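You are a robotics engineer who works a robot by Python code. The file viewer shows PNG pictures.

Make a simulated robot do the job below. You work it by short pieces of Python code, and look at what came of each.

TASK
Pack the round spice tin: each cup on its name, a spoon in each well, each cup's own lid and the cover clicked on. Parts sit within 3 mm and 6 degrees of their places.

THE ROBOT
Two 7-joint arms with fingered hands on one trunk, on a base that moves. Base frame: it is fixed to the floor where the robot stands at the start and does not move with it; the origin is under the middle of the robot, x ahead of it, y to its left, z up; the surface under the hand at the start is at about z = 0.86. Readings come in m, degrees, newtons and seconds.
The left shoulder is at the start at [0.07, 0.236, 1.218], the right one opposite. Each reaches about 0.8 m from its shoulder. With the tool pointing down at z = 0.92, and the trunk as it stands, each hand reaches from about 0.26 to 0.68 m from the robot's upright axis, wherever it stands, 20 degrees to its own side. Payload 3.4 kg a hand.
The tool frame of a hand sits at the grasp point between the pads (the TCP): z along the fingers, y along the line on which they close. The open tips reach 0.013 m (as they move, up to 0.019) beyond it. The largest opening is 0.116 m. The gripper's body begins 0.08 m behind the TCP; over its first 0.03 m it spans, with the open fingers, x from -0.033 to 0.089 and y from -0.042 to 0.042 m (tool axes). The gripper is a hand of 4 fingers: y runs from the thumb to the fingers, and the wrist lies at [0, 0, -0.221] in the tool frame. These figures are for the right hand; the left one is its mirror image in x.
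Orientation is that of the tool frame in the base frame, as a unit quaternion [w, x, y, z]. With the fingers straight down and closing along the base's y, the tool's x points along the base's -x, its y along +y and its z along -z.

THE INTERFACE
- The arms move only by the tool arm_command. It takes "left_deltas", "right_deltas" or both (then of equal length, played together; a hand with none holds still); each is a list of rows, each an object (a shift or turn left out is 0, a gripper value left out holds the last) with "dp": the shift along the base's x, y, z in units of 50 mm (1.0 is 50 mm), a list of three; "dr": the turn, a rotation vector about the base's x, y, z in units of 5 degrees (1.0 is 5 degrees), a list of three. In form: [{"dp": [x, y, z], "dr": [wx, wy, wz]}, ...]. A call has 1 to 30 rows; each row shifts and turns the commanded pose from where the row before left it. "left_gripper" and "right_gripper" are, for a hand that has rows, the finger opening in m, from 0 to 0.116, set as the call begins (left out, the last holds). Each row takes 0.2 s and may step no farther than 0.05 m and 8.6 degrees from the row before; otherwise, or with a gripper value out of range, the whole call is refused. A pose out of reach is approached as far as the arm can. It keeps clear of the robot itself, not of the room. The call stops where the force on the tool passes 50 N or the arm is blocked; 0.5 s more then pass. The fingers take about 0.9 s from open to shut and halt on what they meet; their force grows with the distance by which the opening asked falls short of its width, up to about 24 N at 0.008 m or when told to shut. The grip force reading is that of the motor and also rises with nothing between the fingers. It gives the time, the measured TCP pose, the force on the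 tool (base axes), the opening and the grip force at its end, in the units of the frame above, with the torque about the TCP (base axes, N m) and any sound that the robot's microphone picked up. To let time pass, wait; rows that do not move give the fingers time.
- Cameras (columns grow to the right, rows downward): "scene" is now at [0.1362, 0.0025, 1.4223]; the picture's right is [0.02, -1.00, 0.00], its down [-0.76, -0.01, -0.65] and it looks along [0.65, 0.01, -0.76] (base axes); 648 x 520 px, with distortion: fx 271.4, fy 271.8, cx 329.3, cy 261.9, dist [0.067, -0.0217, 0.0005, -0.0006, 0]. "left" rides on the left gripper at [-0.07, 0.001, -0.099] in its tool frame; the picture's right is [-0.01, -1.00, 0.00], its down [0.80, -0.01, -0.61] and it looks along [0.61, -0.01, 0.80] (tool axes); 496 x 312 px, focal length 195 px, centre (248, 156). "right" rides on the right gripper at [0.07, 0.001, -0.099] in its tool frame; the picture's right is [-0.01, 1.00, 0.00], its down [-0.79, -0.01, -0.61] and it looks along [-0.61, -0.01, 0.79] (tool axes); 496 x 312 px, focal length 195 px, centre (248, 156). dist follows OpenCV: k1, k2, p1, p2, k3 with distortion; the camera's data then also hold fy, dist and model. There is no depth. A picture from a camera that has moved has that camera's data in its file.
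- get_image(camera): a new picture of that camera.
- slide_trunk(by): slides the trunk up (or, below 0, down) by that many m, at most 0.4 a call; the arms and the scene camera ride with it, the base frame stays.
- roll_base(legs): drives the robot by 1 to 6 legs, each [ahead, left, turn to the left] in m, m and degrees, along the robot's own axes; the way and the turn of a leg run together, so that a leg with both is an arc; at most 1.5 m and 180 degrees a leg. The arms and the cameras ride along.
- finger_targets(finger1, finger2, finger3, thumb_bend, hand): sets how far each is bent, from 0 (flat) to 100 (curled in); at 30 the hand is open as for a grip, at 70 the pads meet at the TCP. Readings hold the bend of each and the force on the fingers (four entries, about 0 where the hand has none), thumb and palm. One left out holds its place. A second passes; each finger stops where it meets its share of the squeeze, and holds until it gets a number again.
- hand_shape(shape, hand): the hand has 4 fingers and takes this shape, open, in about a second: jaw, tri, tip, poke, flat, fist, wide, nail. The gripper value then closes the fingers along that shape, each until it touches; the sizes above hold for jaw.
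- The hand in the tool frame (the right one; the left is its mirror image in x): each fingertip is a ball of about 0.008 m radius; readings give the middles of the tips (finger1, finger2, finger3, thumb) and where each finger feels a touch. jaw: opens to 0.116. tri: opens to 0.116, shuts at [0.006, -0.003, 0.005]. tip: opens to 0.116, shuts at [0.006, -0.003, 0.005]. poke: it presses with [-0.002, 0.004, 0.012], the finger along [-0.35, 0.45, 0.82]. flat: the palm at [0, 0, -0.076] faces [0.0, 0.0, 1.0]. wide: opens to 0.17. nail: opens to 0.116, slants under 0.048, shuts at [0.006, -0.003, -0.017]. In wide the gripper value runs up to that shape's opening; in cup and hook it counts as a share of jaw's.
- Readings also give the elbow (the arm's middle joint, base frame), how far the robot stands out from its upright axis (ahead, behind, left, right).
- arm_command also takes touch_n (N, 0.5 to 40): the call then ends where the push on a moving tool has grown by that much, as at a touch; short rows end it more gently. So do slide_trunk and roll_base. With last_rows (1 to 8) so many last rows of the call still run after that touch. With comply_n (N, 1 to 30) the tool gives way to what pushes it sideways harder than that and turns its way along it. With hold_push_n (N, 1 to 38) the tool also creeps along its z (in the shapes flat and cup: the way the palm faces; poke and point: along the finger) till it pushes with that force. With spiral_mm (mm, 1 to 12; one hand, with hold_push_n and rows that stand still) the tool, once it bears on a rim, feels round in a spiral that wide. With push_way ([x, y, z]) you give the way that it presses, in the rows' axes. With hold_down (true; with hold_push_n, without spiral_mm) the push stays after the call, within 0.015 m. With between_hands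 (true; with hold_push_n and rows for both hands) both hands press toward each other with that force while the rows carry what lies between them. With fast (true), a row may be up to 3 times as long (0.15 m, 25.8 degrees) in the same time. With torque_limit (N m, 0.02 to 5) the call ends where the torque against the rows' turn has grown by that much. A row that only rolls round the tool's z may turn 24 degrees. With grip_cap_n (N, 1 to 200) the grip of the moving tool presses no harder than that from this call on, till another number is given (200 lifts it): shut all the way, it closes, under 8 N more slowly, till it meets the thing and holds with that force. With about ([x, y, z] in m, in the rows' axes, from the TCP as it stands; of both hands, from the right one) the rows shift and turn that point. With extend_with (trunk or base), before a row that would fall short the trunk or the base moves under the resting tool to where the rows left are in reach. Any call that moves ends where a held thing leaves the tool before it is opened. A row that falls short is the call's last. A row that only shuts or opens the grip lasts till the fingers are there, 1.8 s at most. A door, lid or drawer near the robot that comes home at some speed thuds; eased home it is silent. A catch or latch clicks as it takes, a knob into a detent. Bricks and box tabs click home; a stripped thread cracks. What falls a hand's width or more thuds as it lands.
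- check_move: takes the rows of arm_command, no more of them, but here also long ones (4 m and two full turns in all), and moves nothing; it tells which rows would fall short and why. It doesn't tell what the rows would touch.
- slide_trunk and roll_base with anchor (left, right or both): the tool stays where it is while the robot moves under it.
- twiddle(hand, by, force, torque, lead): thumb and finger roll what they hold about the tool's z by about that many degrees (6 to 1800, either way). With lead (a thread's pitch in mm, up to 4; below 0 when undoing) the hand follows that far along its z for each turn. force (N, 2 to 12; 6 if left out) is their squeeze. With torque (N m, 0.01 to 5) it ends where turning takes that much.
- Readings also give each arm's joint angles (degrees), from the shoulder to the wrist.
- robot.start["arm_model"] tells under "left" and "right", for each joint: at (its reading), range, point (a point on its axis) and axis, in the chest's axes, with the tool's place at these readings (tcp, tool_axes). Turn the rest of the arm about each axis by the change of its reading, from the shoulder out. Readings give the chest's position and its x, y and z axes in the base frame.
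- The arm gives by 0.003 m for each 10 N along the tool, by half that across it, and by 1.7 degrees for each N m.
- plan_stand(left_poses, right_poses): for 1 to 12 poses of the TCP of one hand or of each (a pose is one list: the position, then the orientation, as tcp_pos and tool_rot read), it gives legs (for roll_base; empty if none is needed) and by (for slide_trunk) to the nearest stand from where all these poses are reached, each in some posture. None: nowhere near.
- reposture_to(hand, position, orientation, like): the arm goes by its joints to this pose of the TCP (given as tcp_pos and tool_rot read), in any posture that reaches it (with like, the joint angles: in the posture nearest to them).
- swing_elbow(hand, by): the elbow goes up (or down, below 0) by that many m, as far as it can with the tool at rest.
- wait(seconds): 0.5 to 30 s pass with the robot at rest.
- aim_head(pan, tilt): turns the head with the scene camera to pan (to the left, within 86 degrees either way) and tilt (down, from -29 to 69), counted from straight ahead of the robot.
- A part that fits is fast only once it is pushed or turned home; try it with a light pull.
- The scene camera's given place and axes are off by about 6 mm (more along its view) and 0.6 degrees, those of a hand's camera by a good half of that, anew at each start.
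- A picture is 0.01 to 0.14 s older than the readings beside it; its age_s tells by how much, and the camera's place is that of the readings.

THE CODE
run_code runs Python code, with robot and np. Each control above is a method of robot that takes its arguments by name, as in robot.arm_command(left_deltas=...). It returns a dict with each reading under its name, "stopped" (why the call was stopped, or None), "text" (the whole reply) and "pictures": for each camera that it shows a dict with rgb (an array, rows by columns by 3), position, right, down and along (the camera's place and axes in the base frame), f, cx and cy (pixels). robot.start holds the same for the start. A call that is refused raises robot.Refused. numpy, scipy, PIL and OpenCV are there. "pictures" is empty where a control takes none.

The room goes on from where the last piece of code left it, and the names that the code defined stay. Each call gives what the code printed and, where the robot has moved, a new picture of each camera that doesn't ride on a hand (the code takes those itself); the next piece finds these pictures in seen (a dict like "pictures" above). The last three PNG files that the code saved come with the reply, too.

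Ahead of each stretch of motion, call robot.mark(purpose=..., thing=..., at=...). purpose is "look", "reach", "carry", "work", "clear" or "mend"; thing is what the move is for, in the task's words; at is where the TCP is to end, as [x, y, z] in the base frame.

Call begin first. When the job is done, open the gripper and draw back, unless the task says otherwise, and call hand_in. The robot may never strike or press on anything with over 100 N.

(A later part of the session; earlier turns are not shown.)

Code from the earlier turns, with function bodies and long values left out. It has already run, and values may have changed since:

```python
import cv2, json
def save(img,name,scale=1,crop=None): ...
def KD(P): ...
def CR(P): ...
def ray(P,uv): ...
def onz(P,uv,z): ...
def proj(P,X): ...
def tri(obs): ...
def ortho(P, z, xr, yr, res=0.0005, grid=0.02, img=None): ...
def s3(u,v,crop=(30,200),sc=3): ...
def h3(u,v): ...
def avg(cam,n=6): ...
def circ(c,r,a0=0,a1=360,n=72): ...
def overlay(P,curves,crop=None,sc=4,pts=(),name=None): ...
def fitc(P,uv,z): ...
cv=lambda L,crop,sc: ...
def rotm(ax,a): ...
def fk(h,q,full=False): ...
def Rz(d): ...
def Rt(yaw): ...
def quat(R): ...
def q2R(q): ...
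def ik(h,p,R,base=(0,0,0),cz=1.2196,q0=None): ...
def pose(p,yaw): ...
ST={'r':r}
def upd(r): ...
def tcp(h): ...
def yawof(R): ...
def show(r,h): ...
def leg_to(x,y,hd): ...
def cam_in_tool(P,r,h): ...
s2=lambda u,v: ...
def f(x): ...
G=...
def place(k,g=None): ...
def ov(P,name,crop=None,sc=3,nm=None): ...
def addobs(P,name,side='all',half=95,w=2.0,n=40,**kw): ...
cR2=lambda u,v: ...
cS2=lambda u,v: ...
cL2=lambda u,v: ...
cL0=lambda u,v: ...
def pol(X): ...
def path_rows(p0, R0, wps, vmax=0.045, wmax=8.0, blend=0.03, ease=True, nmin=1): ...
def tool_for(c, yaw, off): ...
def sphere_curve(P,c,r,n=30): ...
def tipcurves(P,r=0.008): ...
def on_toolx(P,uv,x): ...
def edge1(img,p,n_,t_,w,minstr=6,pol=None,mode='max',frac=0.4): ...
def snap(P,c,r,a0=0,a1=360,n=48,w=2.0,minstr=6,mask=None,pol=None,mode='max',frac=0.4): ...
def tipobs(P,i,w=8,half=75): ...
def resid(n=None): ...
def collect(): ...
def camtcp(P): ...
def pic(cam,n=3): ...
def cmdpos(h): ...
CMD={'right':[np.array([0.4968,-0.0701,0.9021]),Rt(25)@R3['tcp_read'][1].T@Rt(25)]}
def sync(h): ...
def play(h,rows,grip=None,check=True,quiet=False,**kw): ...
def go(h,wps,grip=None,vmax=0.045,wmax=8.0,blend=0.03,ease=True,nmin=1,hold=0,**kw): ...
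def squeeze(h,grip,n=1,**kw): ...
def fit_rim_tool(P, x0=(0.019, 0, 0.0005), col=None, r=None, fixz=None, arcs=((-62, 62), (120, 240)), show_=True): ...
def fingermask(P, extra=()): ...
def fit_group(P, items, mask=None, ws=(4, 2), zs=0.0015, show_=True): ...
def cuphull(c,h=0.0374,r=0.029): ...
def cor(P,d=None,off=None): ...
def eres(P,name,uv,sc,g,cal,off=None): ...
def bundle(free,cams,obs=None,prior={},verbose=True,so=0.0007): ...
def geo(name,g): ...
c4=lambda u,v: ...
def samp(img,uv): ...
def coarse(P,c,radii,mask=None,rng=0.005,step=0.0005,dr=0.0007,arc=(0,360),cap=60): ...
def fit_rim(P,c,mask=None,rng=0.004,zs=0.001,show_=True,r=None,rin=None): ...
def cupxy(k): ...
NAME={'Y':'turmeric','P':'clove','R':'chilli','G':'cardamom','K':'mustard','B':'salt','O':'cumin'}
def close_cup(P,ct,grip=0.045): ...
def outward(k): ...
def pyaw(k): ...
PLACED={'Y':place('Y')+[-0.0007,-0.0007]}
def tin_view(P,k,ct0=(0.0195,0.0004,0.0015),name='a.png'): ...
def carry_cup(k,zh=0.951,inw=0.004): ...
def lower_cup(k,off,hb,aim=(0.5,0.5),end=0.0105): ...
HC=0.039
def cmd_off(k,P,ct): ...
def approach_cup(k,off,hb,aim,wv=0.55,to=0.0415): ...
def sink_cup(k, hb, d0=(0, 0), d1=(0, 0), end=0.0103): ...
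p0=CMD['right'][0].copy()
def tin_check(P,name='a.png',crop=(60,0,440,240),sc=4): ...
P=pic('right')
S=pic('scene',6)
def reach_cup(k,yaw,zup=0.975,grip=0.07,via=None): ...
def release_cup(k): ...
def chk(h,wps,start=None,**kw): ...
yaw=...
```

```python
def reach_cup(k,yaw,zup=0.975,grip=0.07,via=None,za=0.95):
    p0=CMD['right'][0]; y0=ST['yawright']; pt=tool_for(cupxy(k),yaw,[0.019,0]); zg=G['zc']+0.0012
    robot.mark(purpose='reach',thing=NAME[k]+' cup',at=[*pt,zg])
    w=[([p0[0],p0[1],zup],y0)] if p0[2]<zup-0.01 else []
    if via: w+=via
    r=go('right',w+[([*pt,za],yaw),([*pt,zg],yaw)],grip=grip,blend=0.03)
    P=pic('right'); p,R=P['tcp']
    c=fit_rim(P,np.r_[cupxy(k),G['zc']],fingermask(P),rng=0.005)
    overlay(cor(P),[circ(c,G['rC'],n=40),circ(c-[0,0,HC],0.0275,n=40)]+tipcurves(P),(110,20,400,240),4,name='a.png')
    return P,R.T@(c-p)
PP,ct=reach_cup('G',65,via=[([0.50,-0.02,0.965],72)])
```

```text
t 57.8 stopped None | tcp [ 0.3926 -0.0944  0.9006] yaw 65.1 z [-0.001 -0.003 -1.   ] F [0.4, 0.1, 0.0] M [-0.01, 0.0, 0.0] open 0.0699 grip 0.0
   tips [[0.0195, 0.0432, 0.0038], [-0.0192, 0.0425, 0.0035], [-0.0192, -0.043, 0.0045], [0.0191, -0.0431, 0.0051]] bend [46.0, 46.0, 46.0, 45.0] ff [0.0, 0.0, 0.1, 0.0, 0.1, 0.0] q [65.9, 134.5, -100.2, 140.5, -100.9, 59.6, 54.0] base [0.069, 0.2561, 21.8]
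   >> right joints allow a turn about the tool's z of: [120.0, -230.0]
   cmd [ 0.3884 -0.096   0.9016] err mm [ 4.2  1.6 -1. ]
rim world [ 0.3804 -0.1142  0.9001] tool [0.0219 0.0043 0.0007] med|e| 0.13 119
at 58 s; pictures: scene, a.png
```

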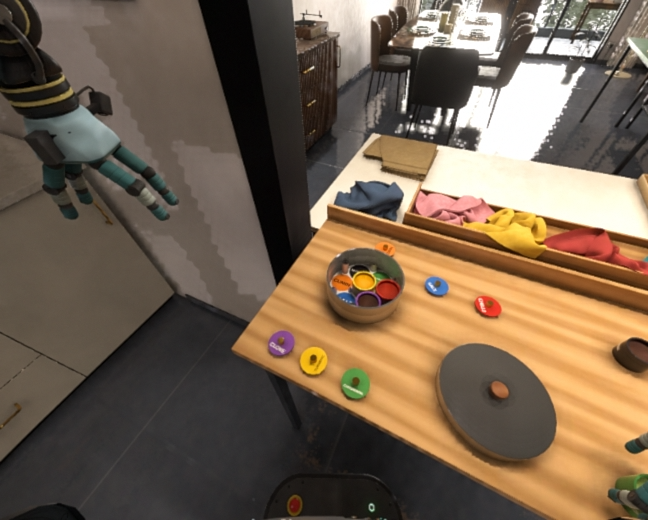

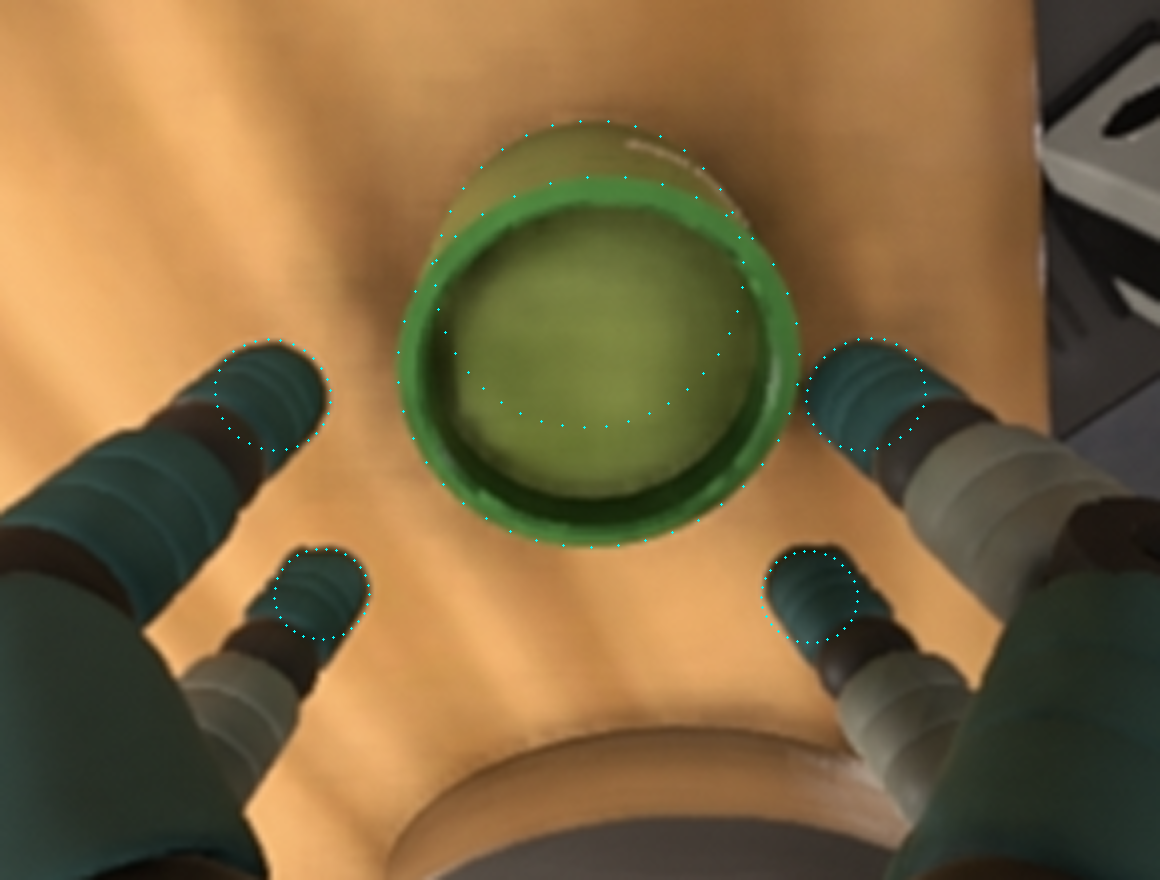

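```python
def recentre(P,ct,k,gain=0.8):
    d=P['tcp'][1]@(ct-np.array([0.0192,0.0003,0.0015]))*gain
    r=play('right',[{'dp':(d/0.05).tolist()}])
    P=pic('right'); p,R=P['tcp']
    c=fit_rim(P,np.r_[cupxy(k),G['zc']],fingermask(P),rng=0.005); return P,R.T@(c-p)
PP,ct=recentre(PP,ct,'G')
```

```text
t 58.6 stopped None | tcp [ 0.3893 -0.0966  0.9021] yaw 65.2 z [ 0.002  0.001 -1.   ] F [-0.1, -0.8, 0.7] M [-0.02, 0.0, -0.01] open 0.0699 grip 0.0
   tips [[0.0195, 0.0432, 0.0038], [-0.0192, 0.0425, 0.0035], [-0.0192, -0.043, 0.0045], [0.0191, -0.0431, 0.0051]] bend [46.0, 46.0, 46.0, 45.0] ff [0.1, 0.0, 0.1, 0.0, 0.0, 0.0] q [65.7, 135.6, -100.4, 141.0, -100.9, 59.2, 53.3] base [0.069, 0.2561, 21.8]
   >> right joints allow a turn about the tool's z of: [120.0, -220.0]
   cmd [ 0.3846 -0.0966  0.9023] err mm [ 4.7 -0.  -0.2]
rim world [ 0.3811 -0.1141  0.9006] tool [0.0191 0.0009 0.0017] med|e| 0.12 119
at 59 s; pictures: scene
```

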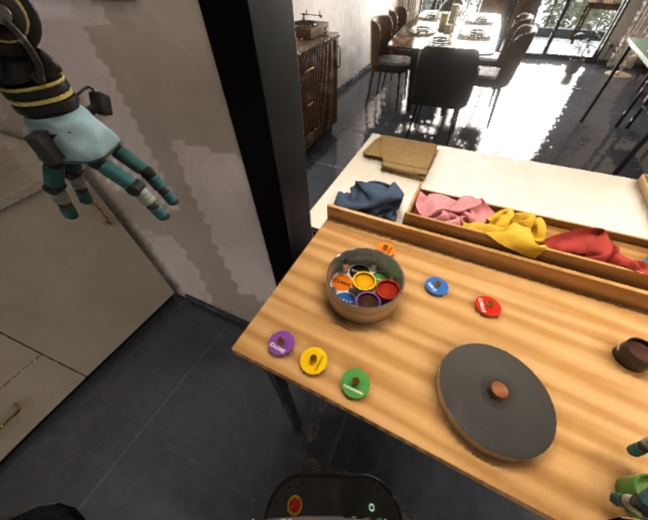

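```python
print('sync',sync('right'))
r=close_cup(PP,ct)
def carry_cup(k,zh=0.9535,inw=0.004,via=None,zl=0.992):
    print('sync',sync('right'))
    p0=CMD['right'][0]; y0=ST['yawright']; yaw=pyaw(k); pt=tool_for(place(k)-inw*outward(k),yaw,[0.0193,0.0002]); pu=tool_for(place(k)-0.008*outward(k),yaw,[0.0193,0.0002])
    robot.mark(purpose='carry',thing=NAME[k]+' cup',at=[*tool_for(place(k),yaw,[0.0195,0]),0.918])
    r=go('right',([([p0[0],p0[1],zl],y0)] if zl else [])+(via or [])+[([*pu,0.999],yaw),([*pt,zh],yaw)],vmax=0.042,blend=0.04)
    print('sync',sync('right'))
    P=pic('right'); return (P,)+tin_view(P,k)
P,off,hb,d=carry_cup('G',zl=0.95,via=[([0.50,-0.04,0.985],82)])
```

```text
sync [ 0.0009 -0.0002 -0.0001]
t 59.8 stopped None | tcp [ 0.3892 -0.0968  0.9021] yaw 65.3 z [-0.001  0.002 -1.   ] F [0.6, -0.2, -0.4] M [0.01, 0.03, -0.01] open 0.0439 grip 2.4
   tips [[0.0187, 0.0324, 0.0045], [-0.0191, 0.0193, 0.0023], [-0.0188, -0.0196, 0.0018], [0.0199, -0.0329, 0.004]] bend [53.0, 63.0, 63.0, 53.0] ff [6.2, 0.1, 0.0, 0.0, 6.4, 0.0] q [65.6, 135.7, -100.3, 141.0, -100.9, 59.3, 53.2] base [0.069, 0.2561, 21.8]
   >> left_mean force: [-0.15, 0.21, 0.03]
   >> right_mean force: [-0.02, -0.11, -0.14]
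   >> right_touch: [[0.0183, 0.0281, 0.0052], -, -, [0.0192, -0.0269, 0.0048]]
   >> right joints allow a turn about the tool's z of: [120.0, -220.0]
   cmd [ 0.3855 -0.0968  0.9021] err mm [ 3.7  0.  -0. ]
sync [-0.      0.0002 -0.0003]
t 64.8 stopped None | tcp [0.6147 0.3632 0.954 ] yaw 147.2 z [ 0.004 -0.001 -1.   ] F [-0.2, -0.5, -0.8] M [0.03, 0.03, 0.03] open 0.0452 grip 2.0
   tips [[0.0187, 0.0324, 0.0045], [-0.0192, 0.0237, 0.0039], [-0.0191, -0.0226, 0.0036], [0.0192, -0.0324, 0.0054]] bend [53.0, 60.0, 60.0, 53.0] ff [4.1, 0.1, 0.0, 0.0, 4.1, 0.0] q [77.5, 22.8, -78.1, 74.8, -103.4, 93.4, 14.9] base [0.069, 0.2561, 21.8]
   >> right_touch: [[0.0179, 0.0264, 0.0048], -, -, [0.0189, -0.0276, 0.0051]]
   >> right joints allow a turn about the tool's z of: [160.0, -180.0]
   cmd [0.6125 0.3655 0.9535] err mm [ 2.2 -2.3  0.5]
sync [0.0001 0.0004 0.0001]
rim world [0.6311 0.3532 0.9528] tool [0.0195 0.0001 0.0018] med|e| 0.17 89
shift mm [ 1.72 -0.04  0.4 ] [(22, -0.13, 0.12), (7, 0.08, 0.16), (24, -0.15, 0.15), (114, 0.05, 0.19)]
cup-place mm xy [-2.7  0.6] radial -2.5 tang(ccw) -1.0 bottom above floor 47.0
    Y off its place mm [-0.3  1.3] centre distance 55.6
    P off its place mm [-2.   0.6] centre distance 98.4
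    R off its place mm [ 1.4 -0.4] centre distance 54.1
at 65 s; pictures: scene, a.png
```

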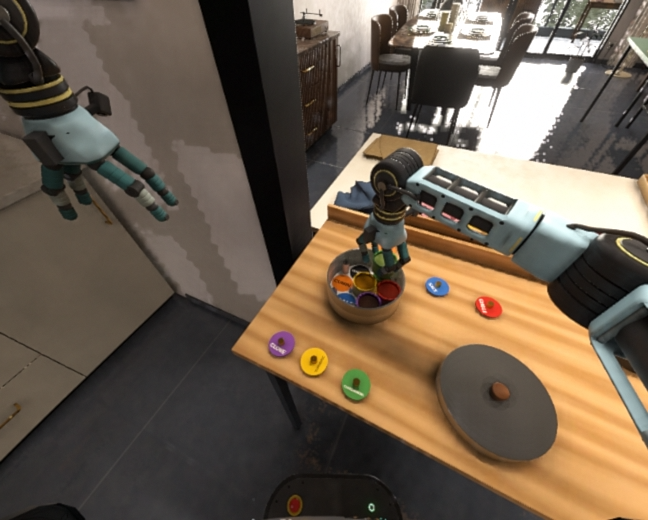

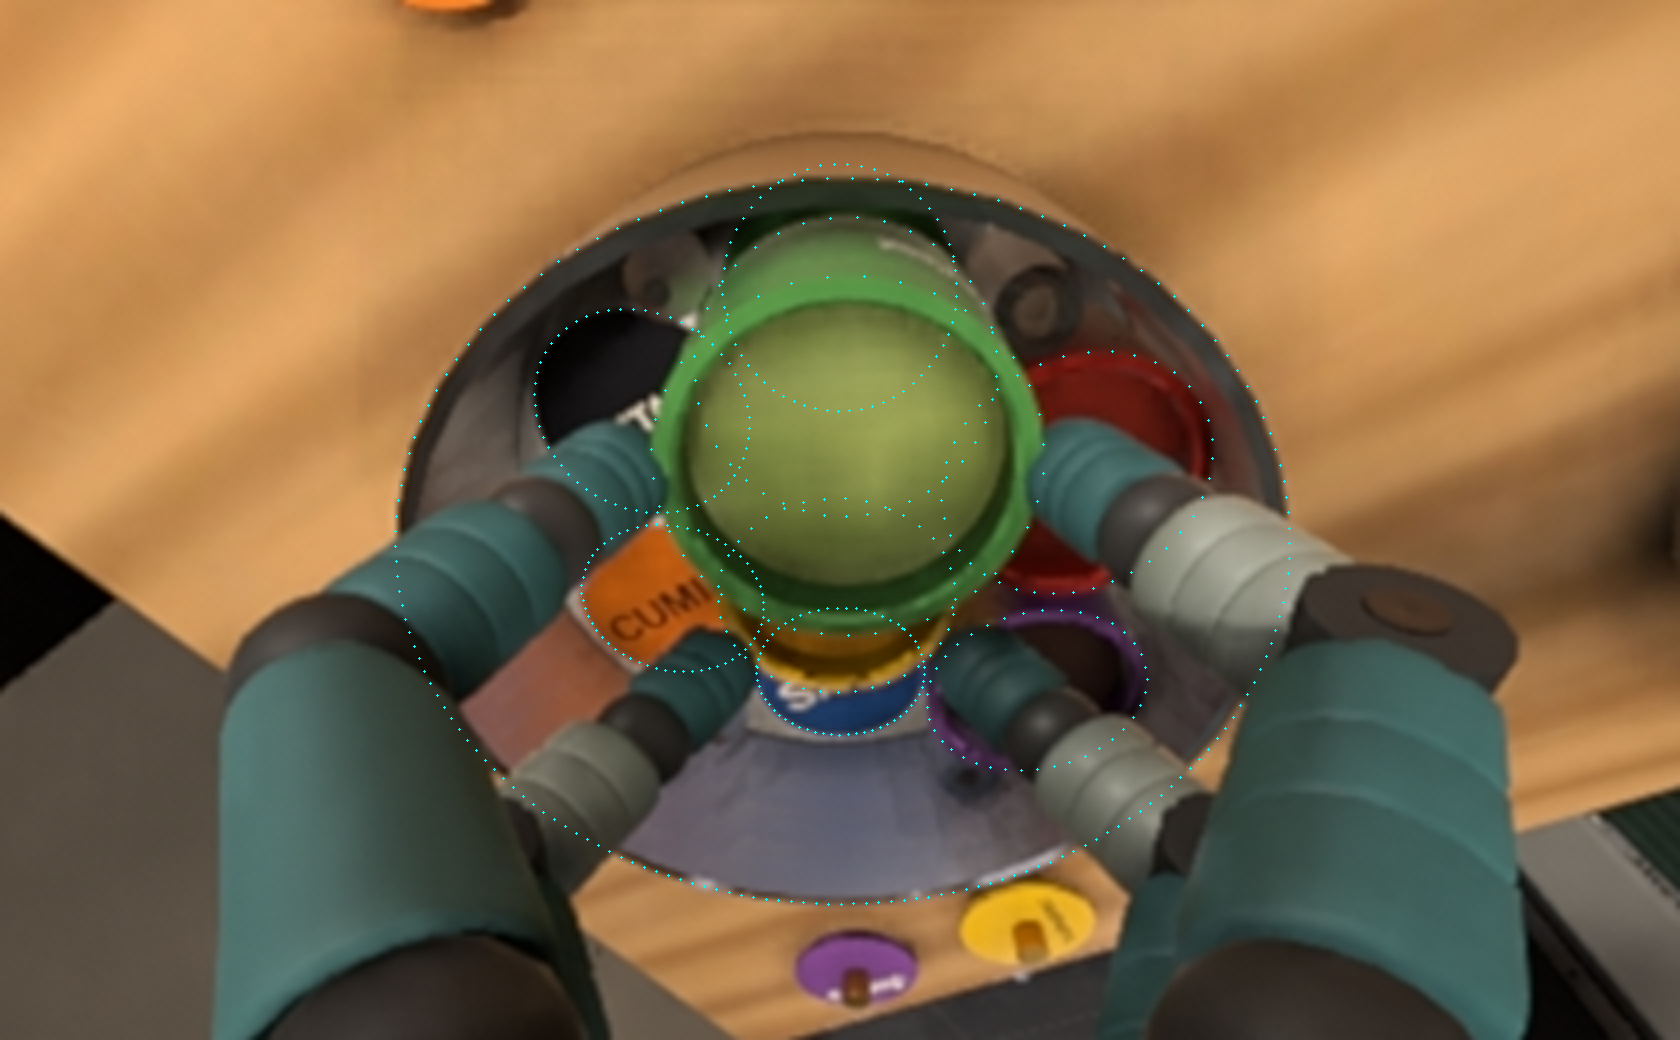

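```python
def rt(k,off): u_=outward(k); return np.array([off@u_,off@np.array([-u_[1],u_[0]])])*1000
P,off,hb,d=approach_cup('G',off,hb,(0.5,1.1),wv=0.7)
e=np.array([0.5,1.0])-rt('G',off); print(e)
if np.linalg.norm(e)<1.3:
    P,off,hb,d=sink_cup('G',hb,e*0.7,e*0.7+[0,-0.5],end=0.0115)
```

```text
cmd-based off [-3.   2.5] vision [-2.7  0.6]
t 65.8 stopped None | tcp [0.617  0.3638 0.9473] yaw 147.2 z [ 0.003 -0.003 -1.   ] F [0.2, 0.1, 0.0] M [-0.02, 0.05, -0.03] open 0.046 grip 1.8
   tips [[0.0187, 0.0324, 0.0045], [-0.0186, 0.0248, 0.0047], [-0.0184, -0.0256, 0.0034], [0.0192, -0.0324, 0.0054]] bend [53.0, 59.0, 59.0, 53.0] ff [4.1, 0.0, 0.0, 0.0, 4.1, 0.0] q [77.2, 22.4, -78.4, 73.4, -103.7, 92.8, 13.9] base [0.069, 0.2561, 21.8]
   >> right_touch: [[0.0183, 0.0268, 0.0057], -, -, [0.0194, -0.0288, 0.0048]]
   >> right joints allow a turn about the tool's z of: [160.0, -180.0]
   cmd [0.6164 0.3654 0.9481] err mm [ 0.6 -1.6 -0.8]
rim world [0.6341 0.3537 0.9474] tool [0.0195 0.0001 0.0018] med|e| 0.21 95
shift mm [0.88 0.32 0.44] [(19, -0.05, 0.09), (5, 0.36, 0.48), (29, -0.22, 0.19), (106, 0.01, 0.15)]
cup-place mm xy [1.2 0.7] radial 0.7 tang(ccw) 1.2 bottom above floor 41.6
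    Y off its place mm [-0.3  1.4] centre distance 58.9
    P off its place mm [-1.8  0.7] centre distance 102.1
    R off its place mm [ 1.5 -0.4] centre distance 57.5
[-0.1736 -0.233 ]
resync [-0.0007 -0.0003 -0.0003]
t 68.1 stopped None | tcp [0.6163 0.3648 0.9175] yaw 147.2 z [ 0.003 -0.003 -1.   ] F [0.3, 0.4, -0.1] M [-0.02, 0.0, -0.02] open 0.046 grip 4.9
   tips [[0.0187, 0.0324, 0.0045], [-0.0189, 0.0253, 0.0038], [-0.0184, -0.0258, 0.0039], [0.0192, -0.0324, 0.0054]] bend [53.0, 58.0, 58.0, 53.0] ff [5.3, 0.1, 0.1, 0.0, 4.3, 0.0] q [74.6, 22.2, -79.8, 72.7, -105.3, 89.6, 13.8] base [0.069, 0.2561, 21.8]
   >> right_touch: [[0.0179, 0.0283, 0.0059], -, -, [0.0196, -0.0269, 0.0049]]
   >> right joints allow a turn about the tool's z of: [160.0, -180.0]
   cmd [0.6153 0.3646 0.9177] err mm [ 1.   0.2 -0.2]
rim world [0.6319 0.3536 0.9177] tool [0.0195 0.0001 0.0017] med|e| 0.12 95
shift mm [0.87 0.53 0.55] [(24, -0.14, 0.11), (14, -0.15, 0.16), (19, -0.16, 0.09), (92, 0.01, 0.17)]
cup-place mm xy [-1.   0.4] radial -1.0 tang(ccw) -0.2 bottom above floor 11.9
    Y off its place mm [0.5 0.7] centre distance 56.1
    P off its place mm [-2.8  1.3] centre distance 100.9
    R off its place mm [ 0.8 -0.6] centre distance 56.1
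at 68 s; pictures: scene, a.png
```

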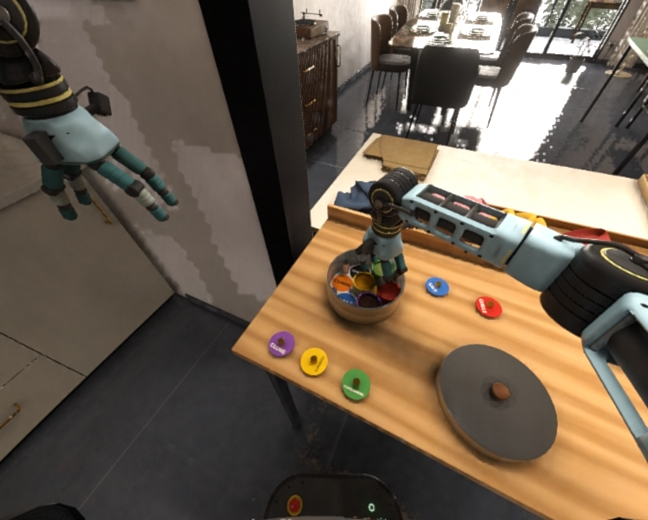

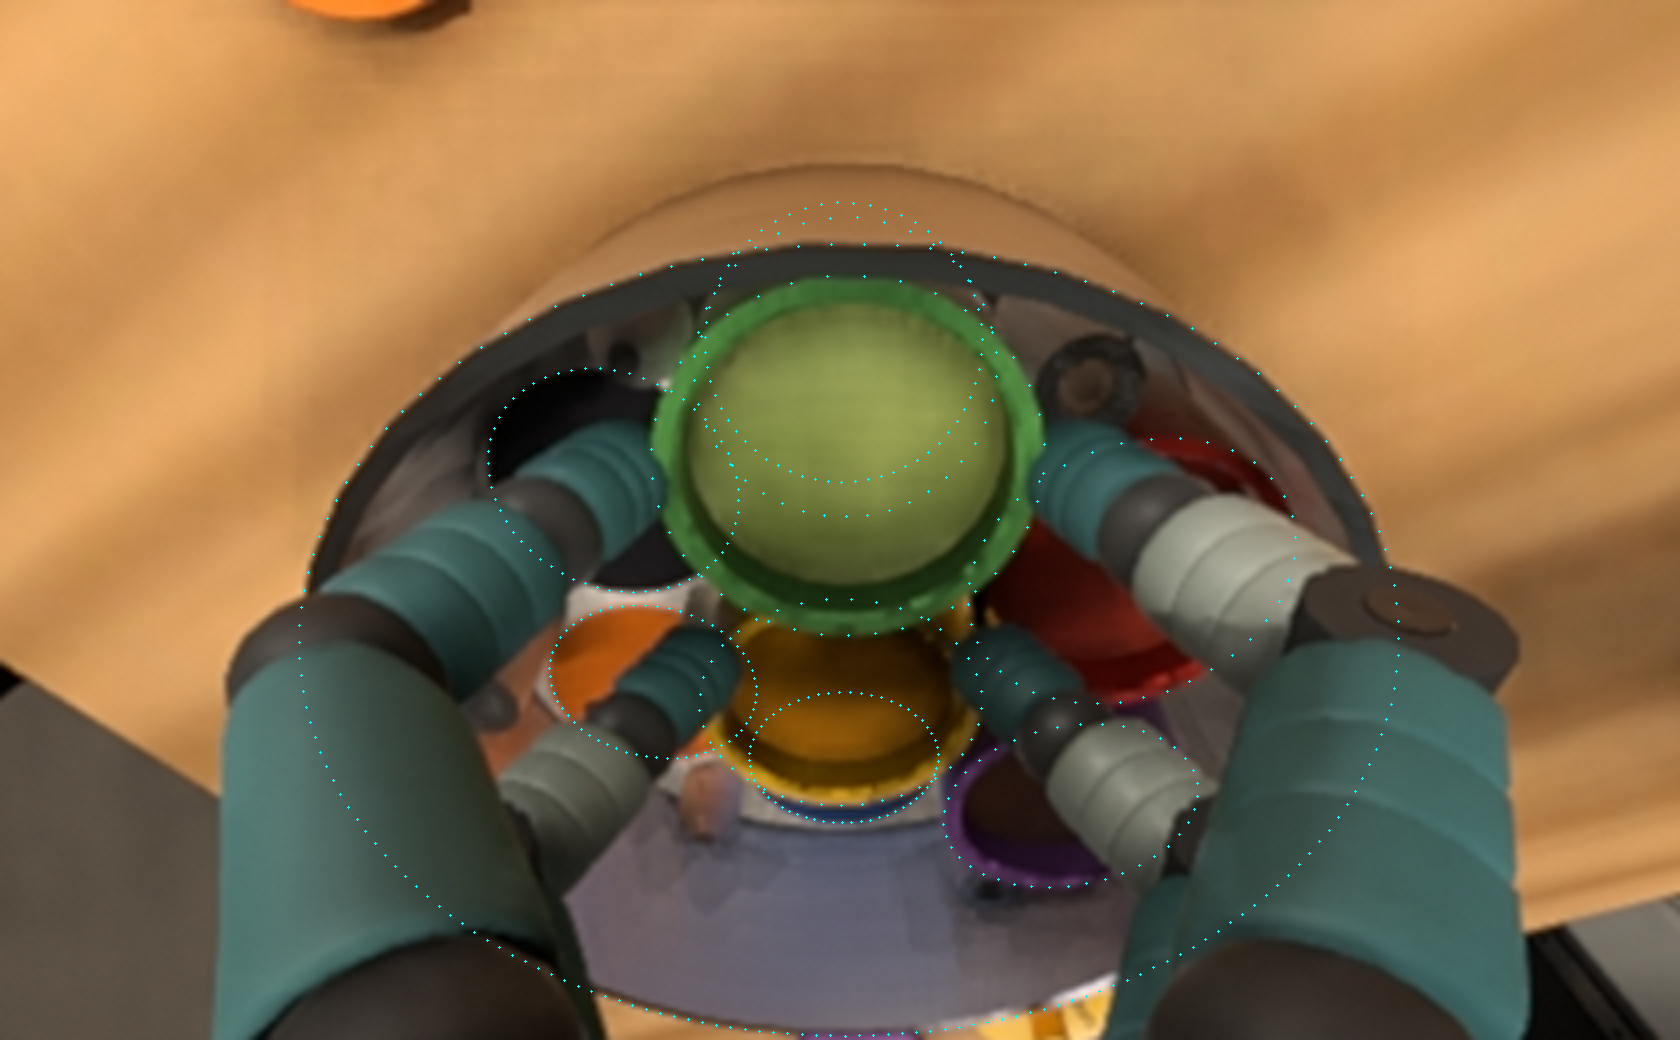

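```python
P,off,hb,d=release_cup('G')
import shutil; shutil.copy('a.png','b.png')
assert abs(hb)<0.003 and np.linalg.norm(off)<0.002
PP,ct=reach_cup('K',155,via=[([0.62,0.15,0.975],150)])
```

```text
t 69.2 stopped None | tcp [0.615  0.3642 0.9189] yaw 147.2 z [ 0.004 -0.001 -1.   ] F [0.0, -0.1, -0.2] M [-0.02, -0.02, 0.03] open 0.0623 grip 0.0
   tips [[0.0197, 0.0402, 0.0058], [-0.0191, 0.038, 0.0052], [-0.0185, -0.0384, 0.0038], [0.019, -0.0406, 0.0044]] bend [48.0, 49.0, 49.0, 48.0] ff [0.0, 0.0, 0.0, 0.0, 0.1, 0.1] q [74.7, 22.2, -79.7, 72.6, -105.2, 89.7, 13.7] base [0.069, 0.2561, 21.8]
   >> right joints allow a turn about the tool's z of: [160.0, -180.0]
   cmd [0.6153 0.3646 0.9202] err mm [-0.3 -0.4 -1.3]
rim world [0.6328 0.352  0.9071] tool [ 0.0194 -0.0001  0.0138] med|e| 0.15 96
shift mm [ 1.12 -1.3   0.76] [(24, -0.17, 0.13), (24, 0.0, 0.12), (18, -0.27, 0.14), (92, 0.03, 0.19)]
cup-place mm xy [-0.3  0.6] radial -0.6 tang(ccw) 0.3 bottom above floor 1.1
    Y off its place mm [1.2 0.5] centre distance 55.8
    P off its place mm [-2.   1.1] centre distance 100.8
    R off its place mm [ 1.1 -0.9] centre distance 56.7
t 73.5 stopped None | tcp [ 0.6155 -0.1477  0.9013] yaw 154.8 z [ 0.002  0.002 -1.   ] F [0.4, 0.0, -0.7] M [0.01, -0.01, 0.0] open 0.0701 grip 0.0
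   tips [[0.0188, 0.0414, 0.0053], [-0.0186, 0.0428, 0.0052], [-0.0196, -0.0429, 0.0045], [0.0182, -0.0416, 0.0052]] bend [46.0, 46.0, 46.0, 46.0] ff [0.0, 0.1, 0.0, 0.0, 0.0, 0.0] q [58.0, 95.3, -77.1, 88.3, -86.5, 70.9, -50.4] base [0.069, 0.2561, 21.8]
   >> right joints allow a turn about the tool's z of: [220.0, -120.0]
   cmd [ 0.6164 -0.1482  0.9016] err mm [-0.9  0.5 -0.3]
rim world [ 0.6322 -0.1565  0.8999] tool [0.0194 0.0005 0.0013] med|e| 0.07 120
at 74 s; pictures: scene, b.png, a.png
```

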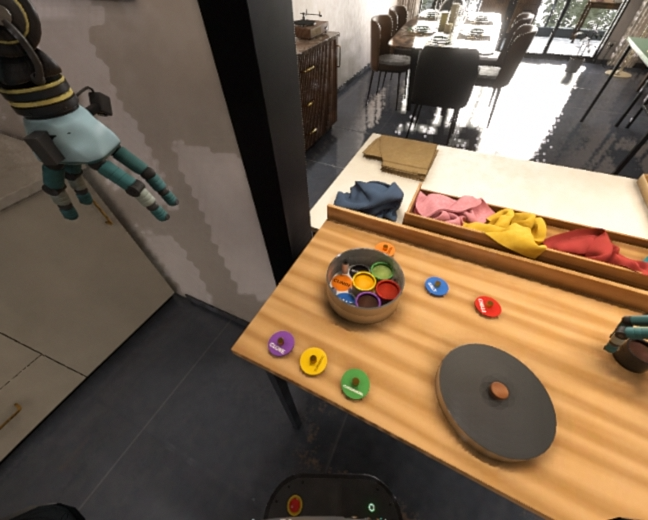

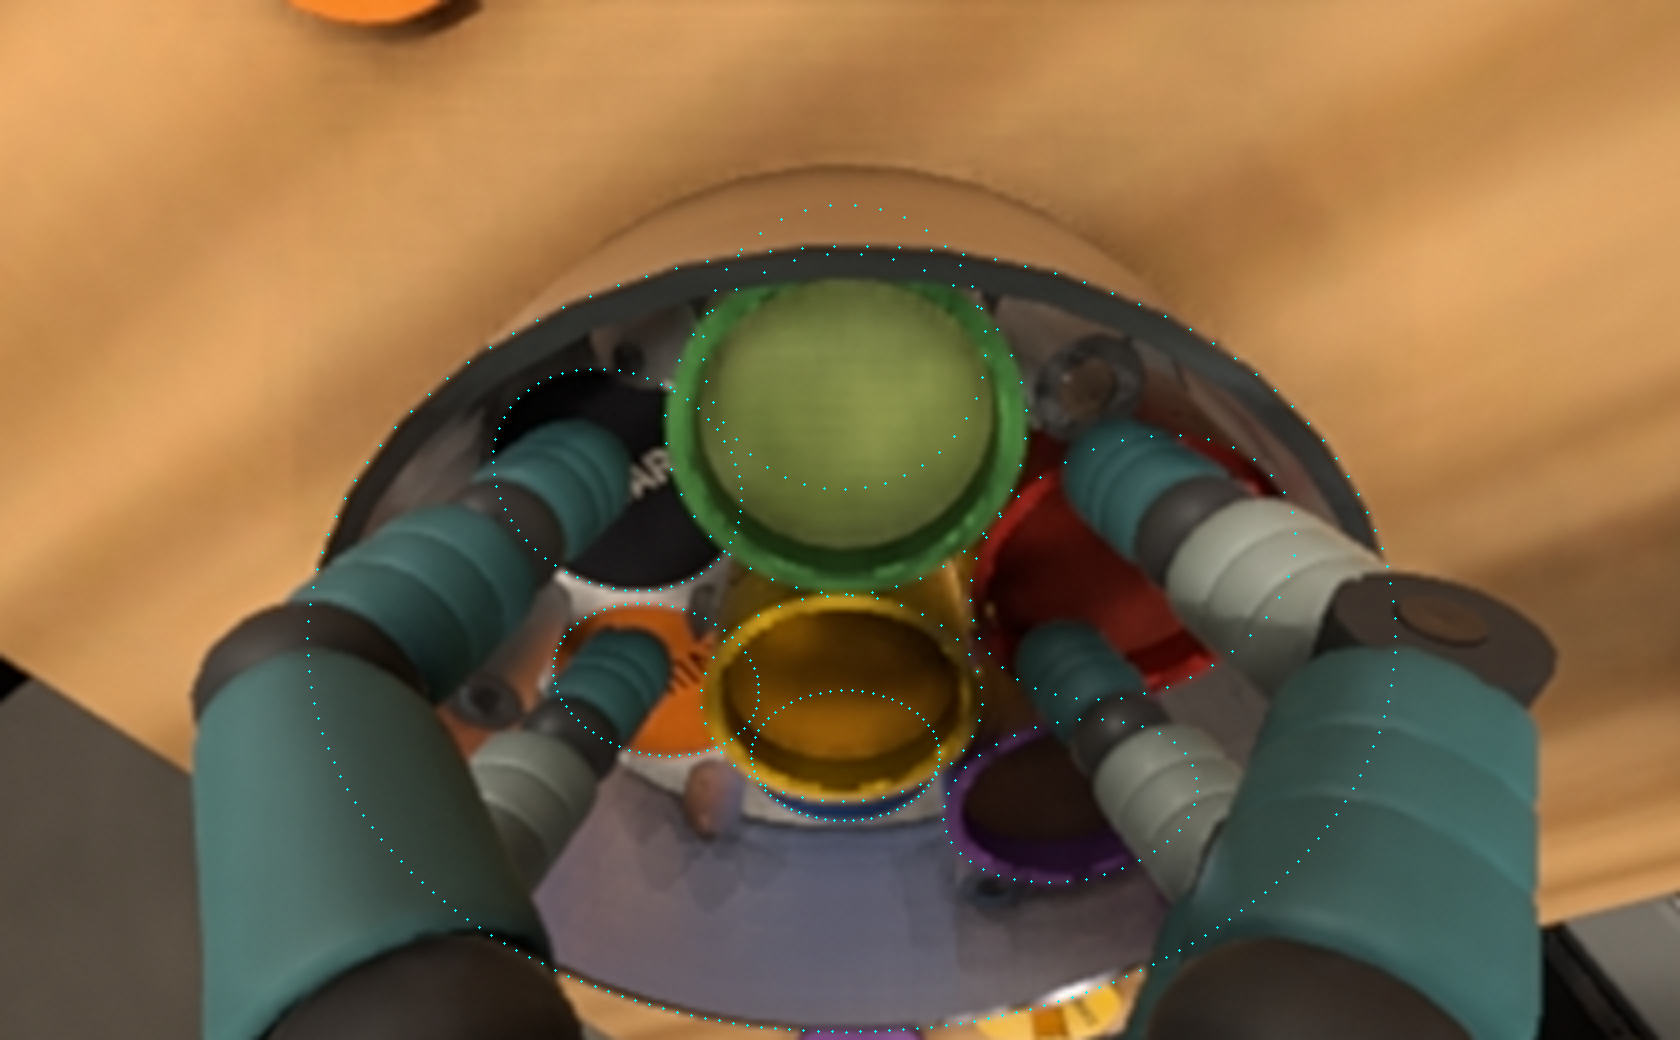

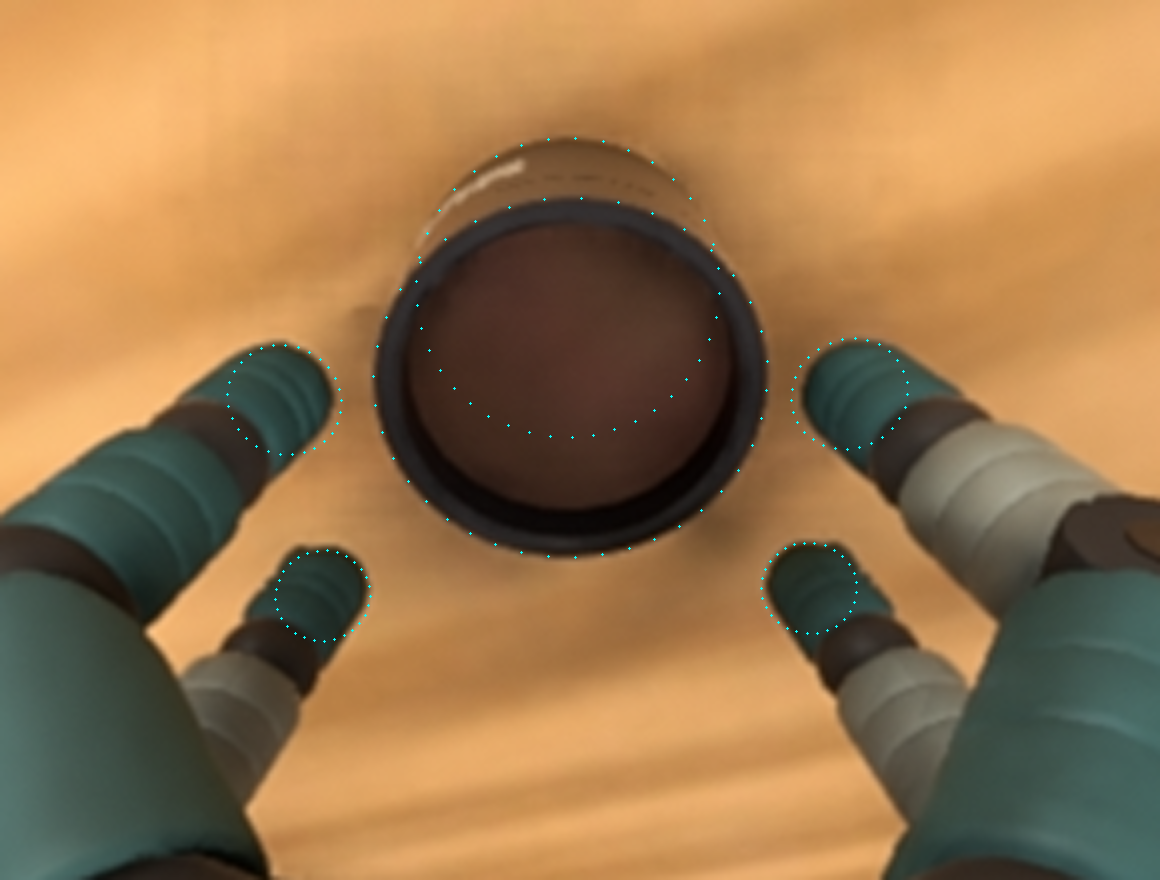

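```python
r=close_cup(PP,ct)
P,off,hb,d=carry_cup('K')
```

```text
t 74.8 stopped None | tcp [ 0.6155 -0.1475  0.9011] yaw 154.9 z [ 0.002  0.002 -1.   ] F [0.1, -1.2, 0.0] M [-0.02, 0.01, 0.0] open 0.0436 grip 3.1
   tips [[0.0192, 0.0343, 0.0052], [-0.0187, 0.0208, 0.0032], [-0.0197, -0.0187, 0.002], [0.0182, -0.0313, 0.0042]] bend [52.0, 62.0, 63.0, 53.0] ff [6.8, 0.1, 0.0, 0.1, 6.8, 0.0] q [58.0, 95.3, -77.1, 88.3, -86.4, 70.9, -50.5] base [0.069, 0.2561, 21.8]
   >> left_mean force: [0.11, 0.09, -0.07]
   >> right_mean force: [-0.08, 0.08, -0.11]
   >> right_touch: [[0.0186, 0.028, 0.0049], -, -, [0.0184, -0.0266, 0.004]]
   >> right joints allow a turn about the tool's z of: [220.0, -120.0]
   cmd [ 0.6164 -0.1482  0.9016] err mm [-0.9  0.7 -0.5]
sync [0.0004 0.0005 0.0003]
t 78.8 stopped None | tcp [0.6143 0.4    0.9563] yaw -152.7 z [-0.003  0.003 -1.   ] F [0.0, 0.2, -1.5] M [-0.01, 0.02, 0.0] open 0.0466 grip 2.7
   tips [[0.0192, 0.0343, 0.0052], [-0.0187, 0.0279, 0.0043], [-0.0193, -0.0276, 0.0037], [0.0188, -0.0328, 0.0052]] bend [52.0, 56.0, 57.0, 53.0] ff [3.4, 0.0, 0.0, 0.0, 3.5, 0.0] q [79.3, 14.6, -78.9, 64.9, -102.9, 92.9, -46.7] base [0.069, 0.2561, 21.8]
   >> right_touch: [[0.0185, 0.0273, 0.0046], -, -, [0.0197, -0.027, 0.005]]
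   >> right joints allow a turn about the tool's z of: [220.0, -120.0]
   cmd [0.614  0.3993 0.9535] err mm [0.3 0.7 2.8]
sync [-0.0004 -0.0004 -0.0003]
rim world [0.6325 0.4099 0.9548] tool [0.02   0.0005 0.0013] med|e| 0.12 92
shift mm [0.94 1.6  0.22] [(4, -0.29, 0.23), (18, -0.06, 0.15), (7, -0.07, 0.03), (118, -0.01, 0.14)]
cup-place mm xy [-3.3 -1.5] radial -3.6 tang(ccw) 0.2 bottom above floor 49.2
    Y off its place mm [-0.6 -0. ] centre distance 54.1
    P off its place mm [-2.   0.4] centre distance 112.4
    R off its place mm [2.  0.3] centre distance 94.7
    G off its place mm [-0.5  1.2] centre distance 54.4
at 79 s; pictures: scene, a.png
```

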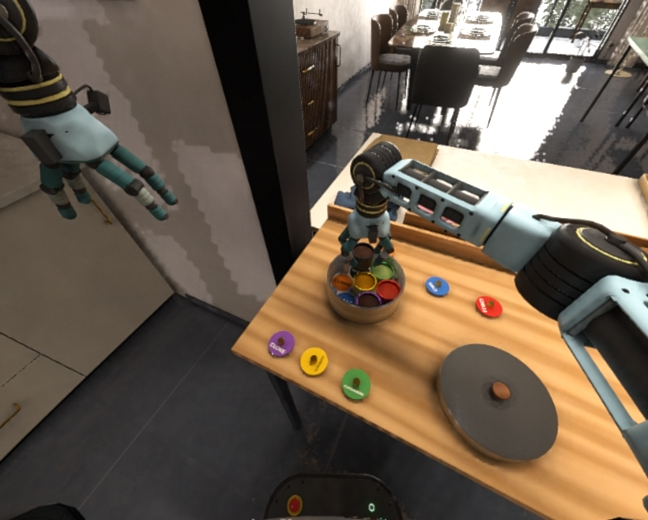

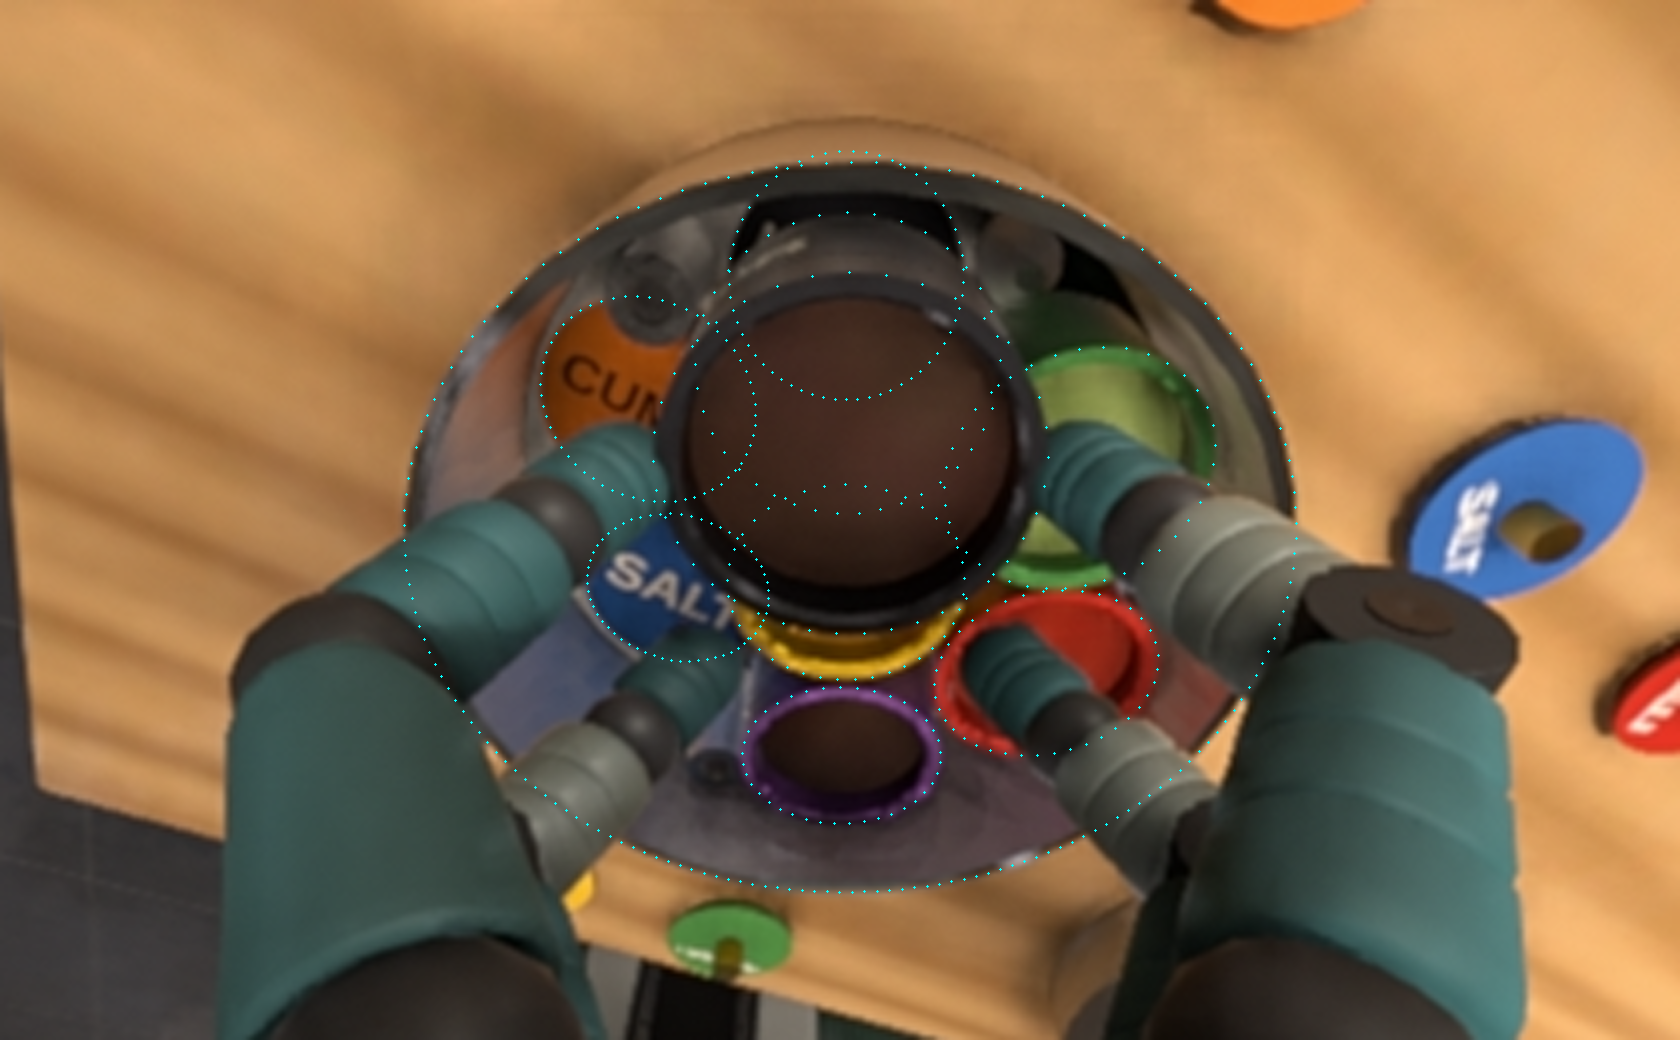

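```python
aim=np.array([0.8,0.1])
P,off,hb,d=approach_cup('K',off,hb,aim,wv=0.8)
e=aim-rt('K',off); print(e)
if np.linalg.norm(e)<1.3:
    P,off,hb,d=sink_cup('K',hb,e*0.8,e*0.8,end=0.0115)
```

```text
cmd-based off [-3.2 -2.2] vision [-3.3 -1.5]
t 81.0 stopped None | tcp [0.6177 0.4009 0.9471] yaw -152.7 z [-0.     0.002 -1.   ] F [-0.5, -0.1, -0.6] M [-0.02, -0.01, -0.03] open 0.0461 grip 4.8
   tips [[0.0191, 0.0328, 0.0045], [-0.0182, 0.0268, 0.0038], [-0.0195, -0.0252, 0.0037], [0.0188, -0.0328, 0.0052]] bend [53.0, 57.0, 58.0, 53.0] ff [5.4, 0.0, 0.0, 0.1, 5.4, 0.0] q [78.7, 14.3, -79.4, 63.7, -103.4, 91.8, -47.5] base [0.069, 0.2561, 21.8]
   >> right_touch: [[0.019, 0.0284, 0.0054], -, -, [0.0187, -0.0267, 0.005]]
   >> right joints allow a turn about the tool's z of: [220.0, -120.0]
   cmd [0.6175 0.4011 0.9454] err mm [ 0.2 -0.2  1.7]
rim world [0.6358 0.4097 0.9477] tool [0.02   0.0004 0.0014] med|e| 0.11 95
shift mm [0.68 1.25 2.04] [(15, -0.11, 0.17), (7, -0.06, 0.05), (112, -0.01, 0.14)]
cup-place mm xy [ 0.3 -1.4] radial -0.4 tang(ccw) -1.4 bottom above floor 40.3
    Y off its place mm [-0.4  0.2] centre distance 57.1
    P off its place mm [-2.2  0.1] centre distance 116.0
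    R off its place mm [2.5 1.2] centre distance 95.7
    G off its place mm [-0.5  1. ] centre distance 54.8
[1.1644 1.498 ]
at 81 s; pictures: scene, a.png
```

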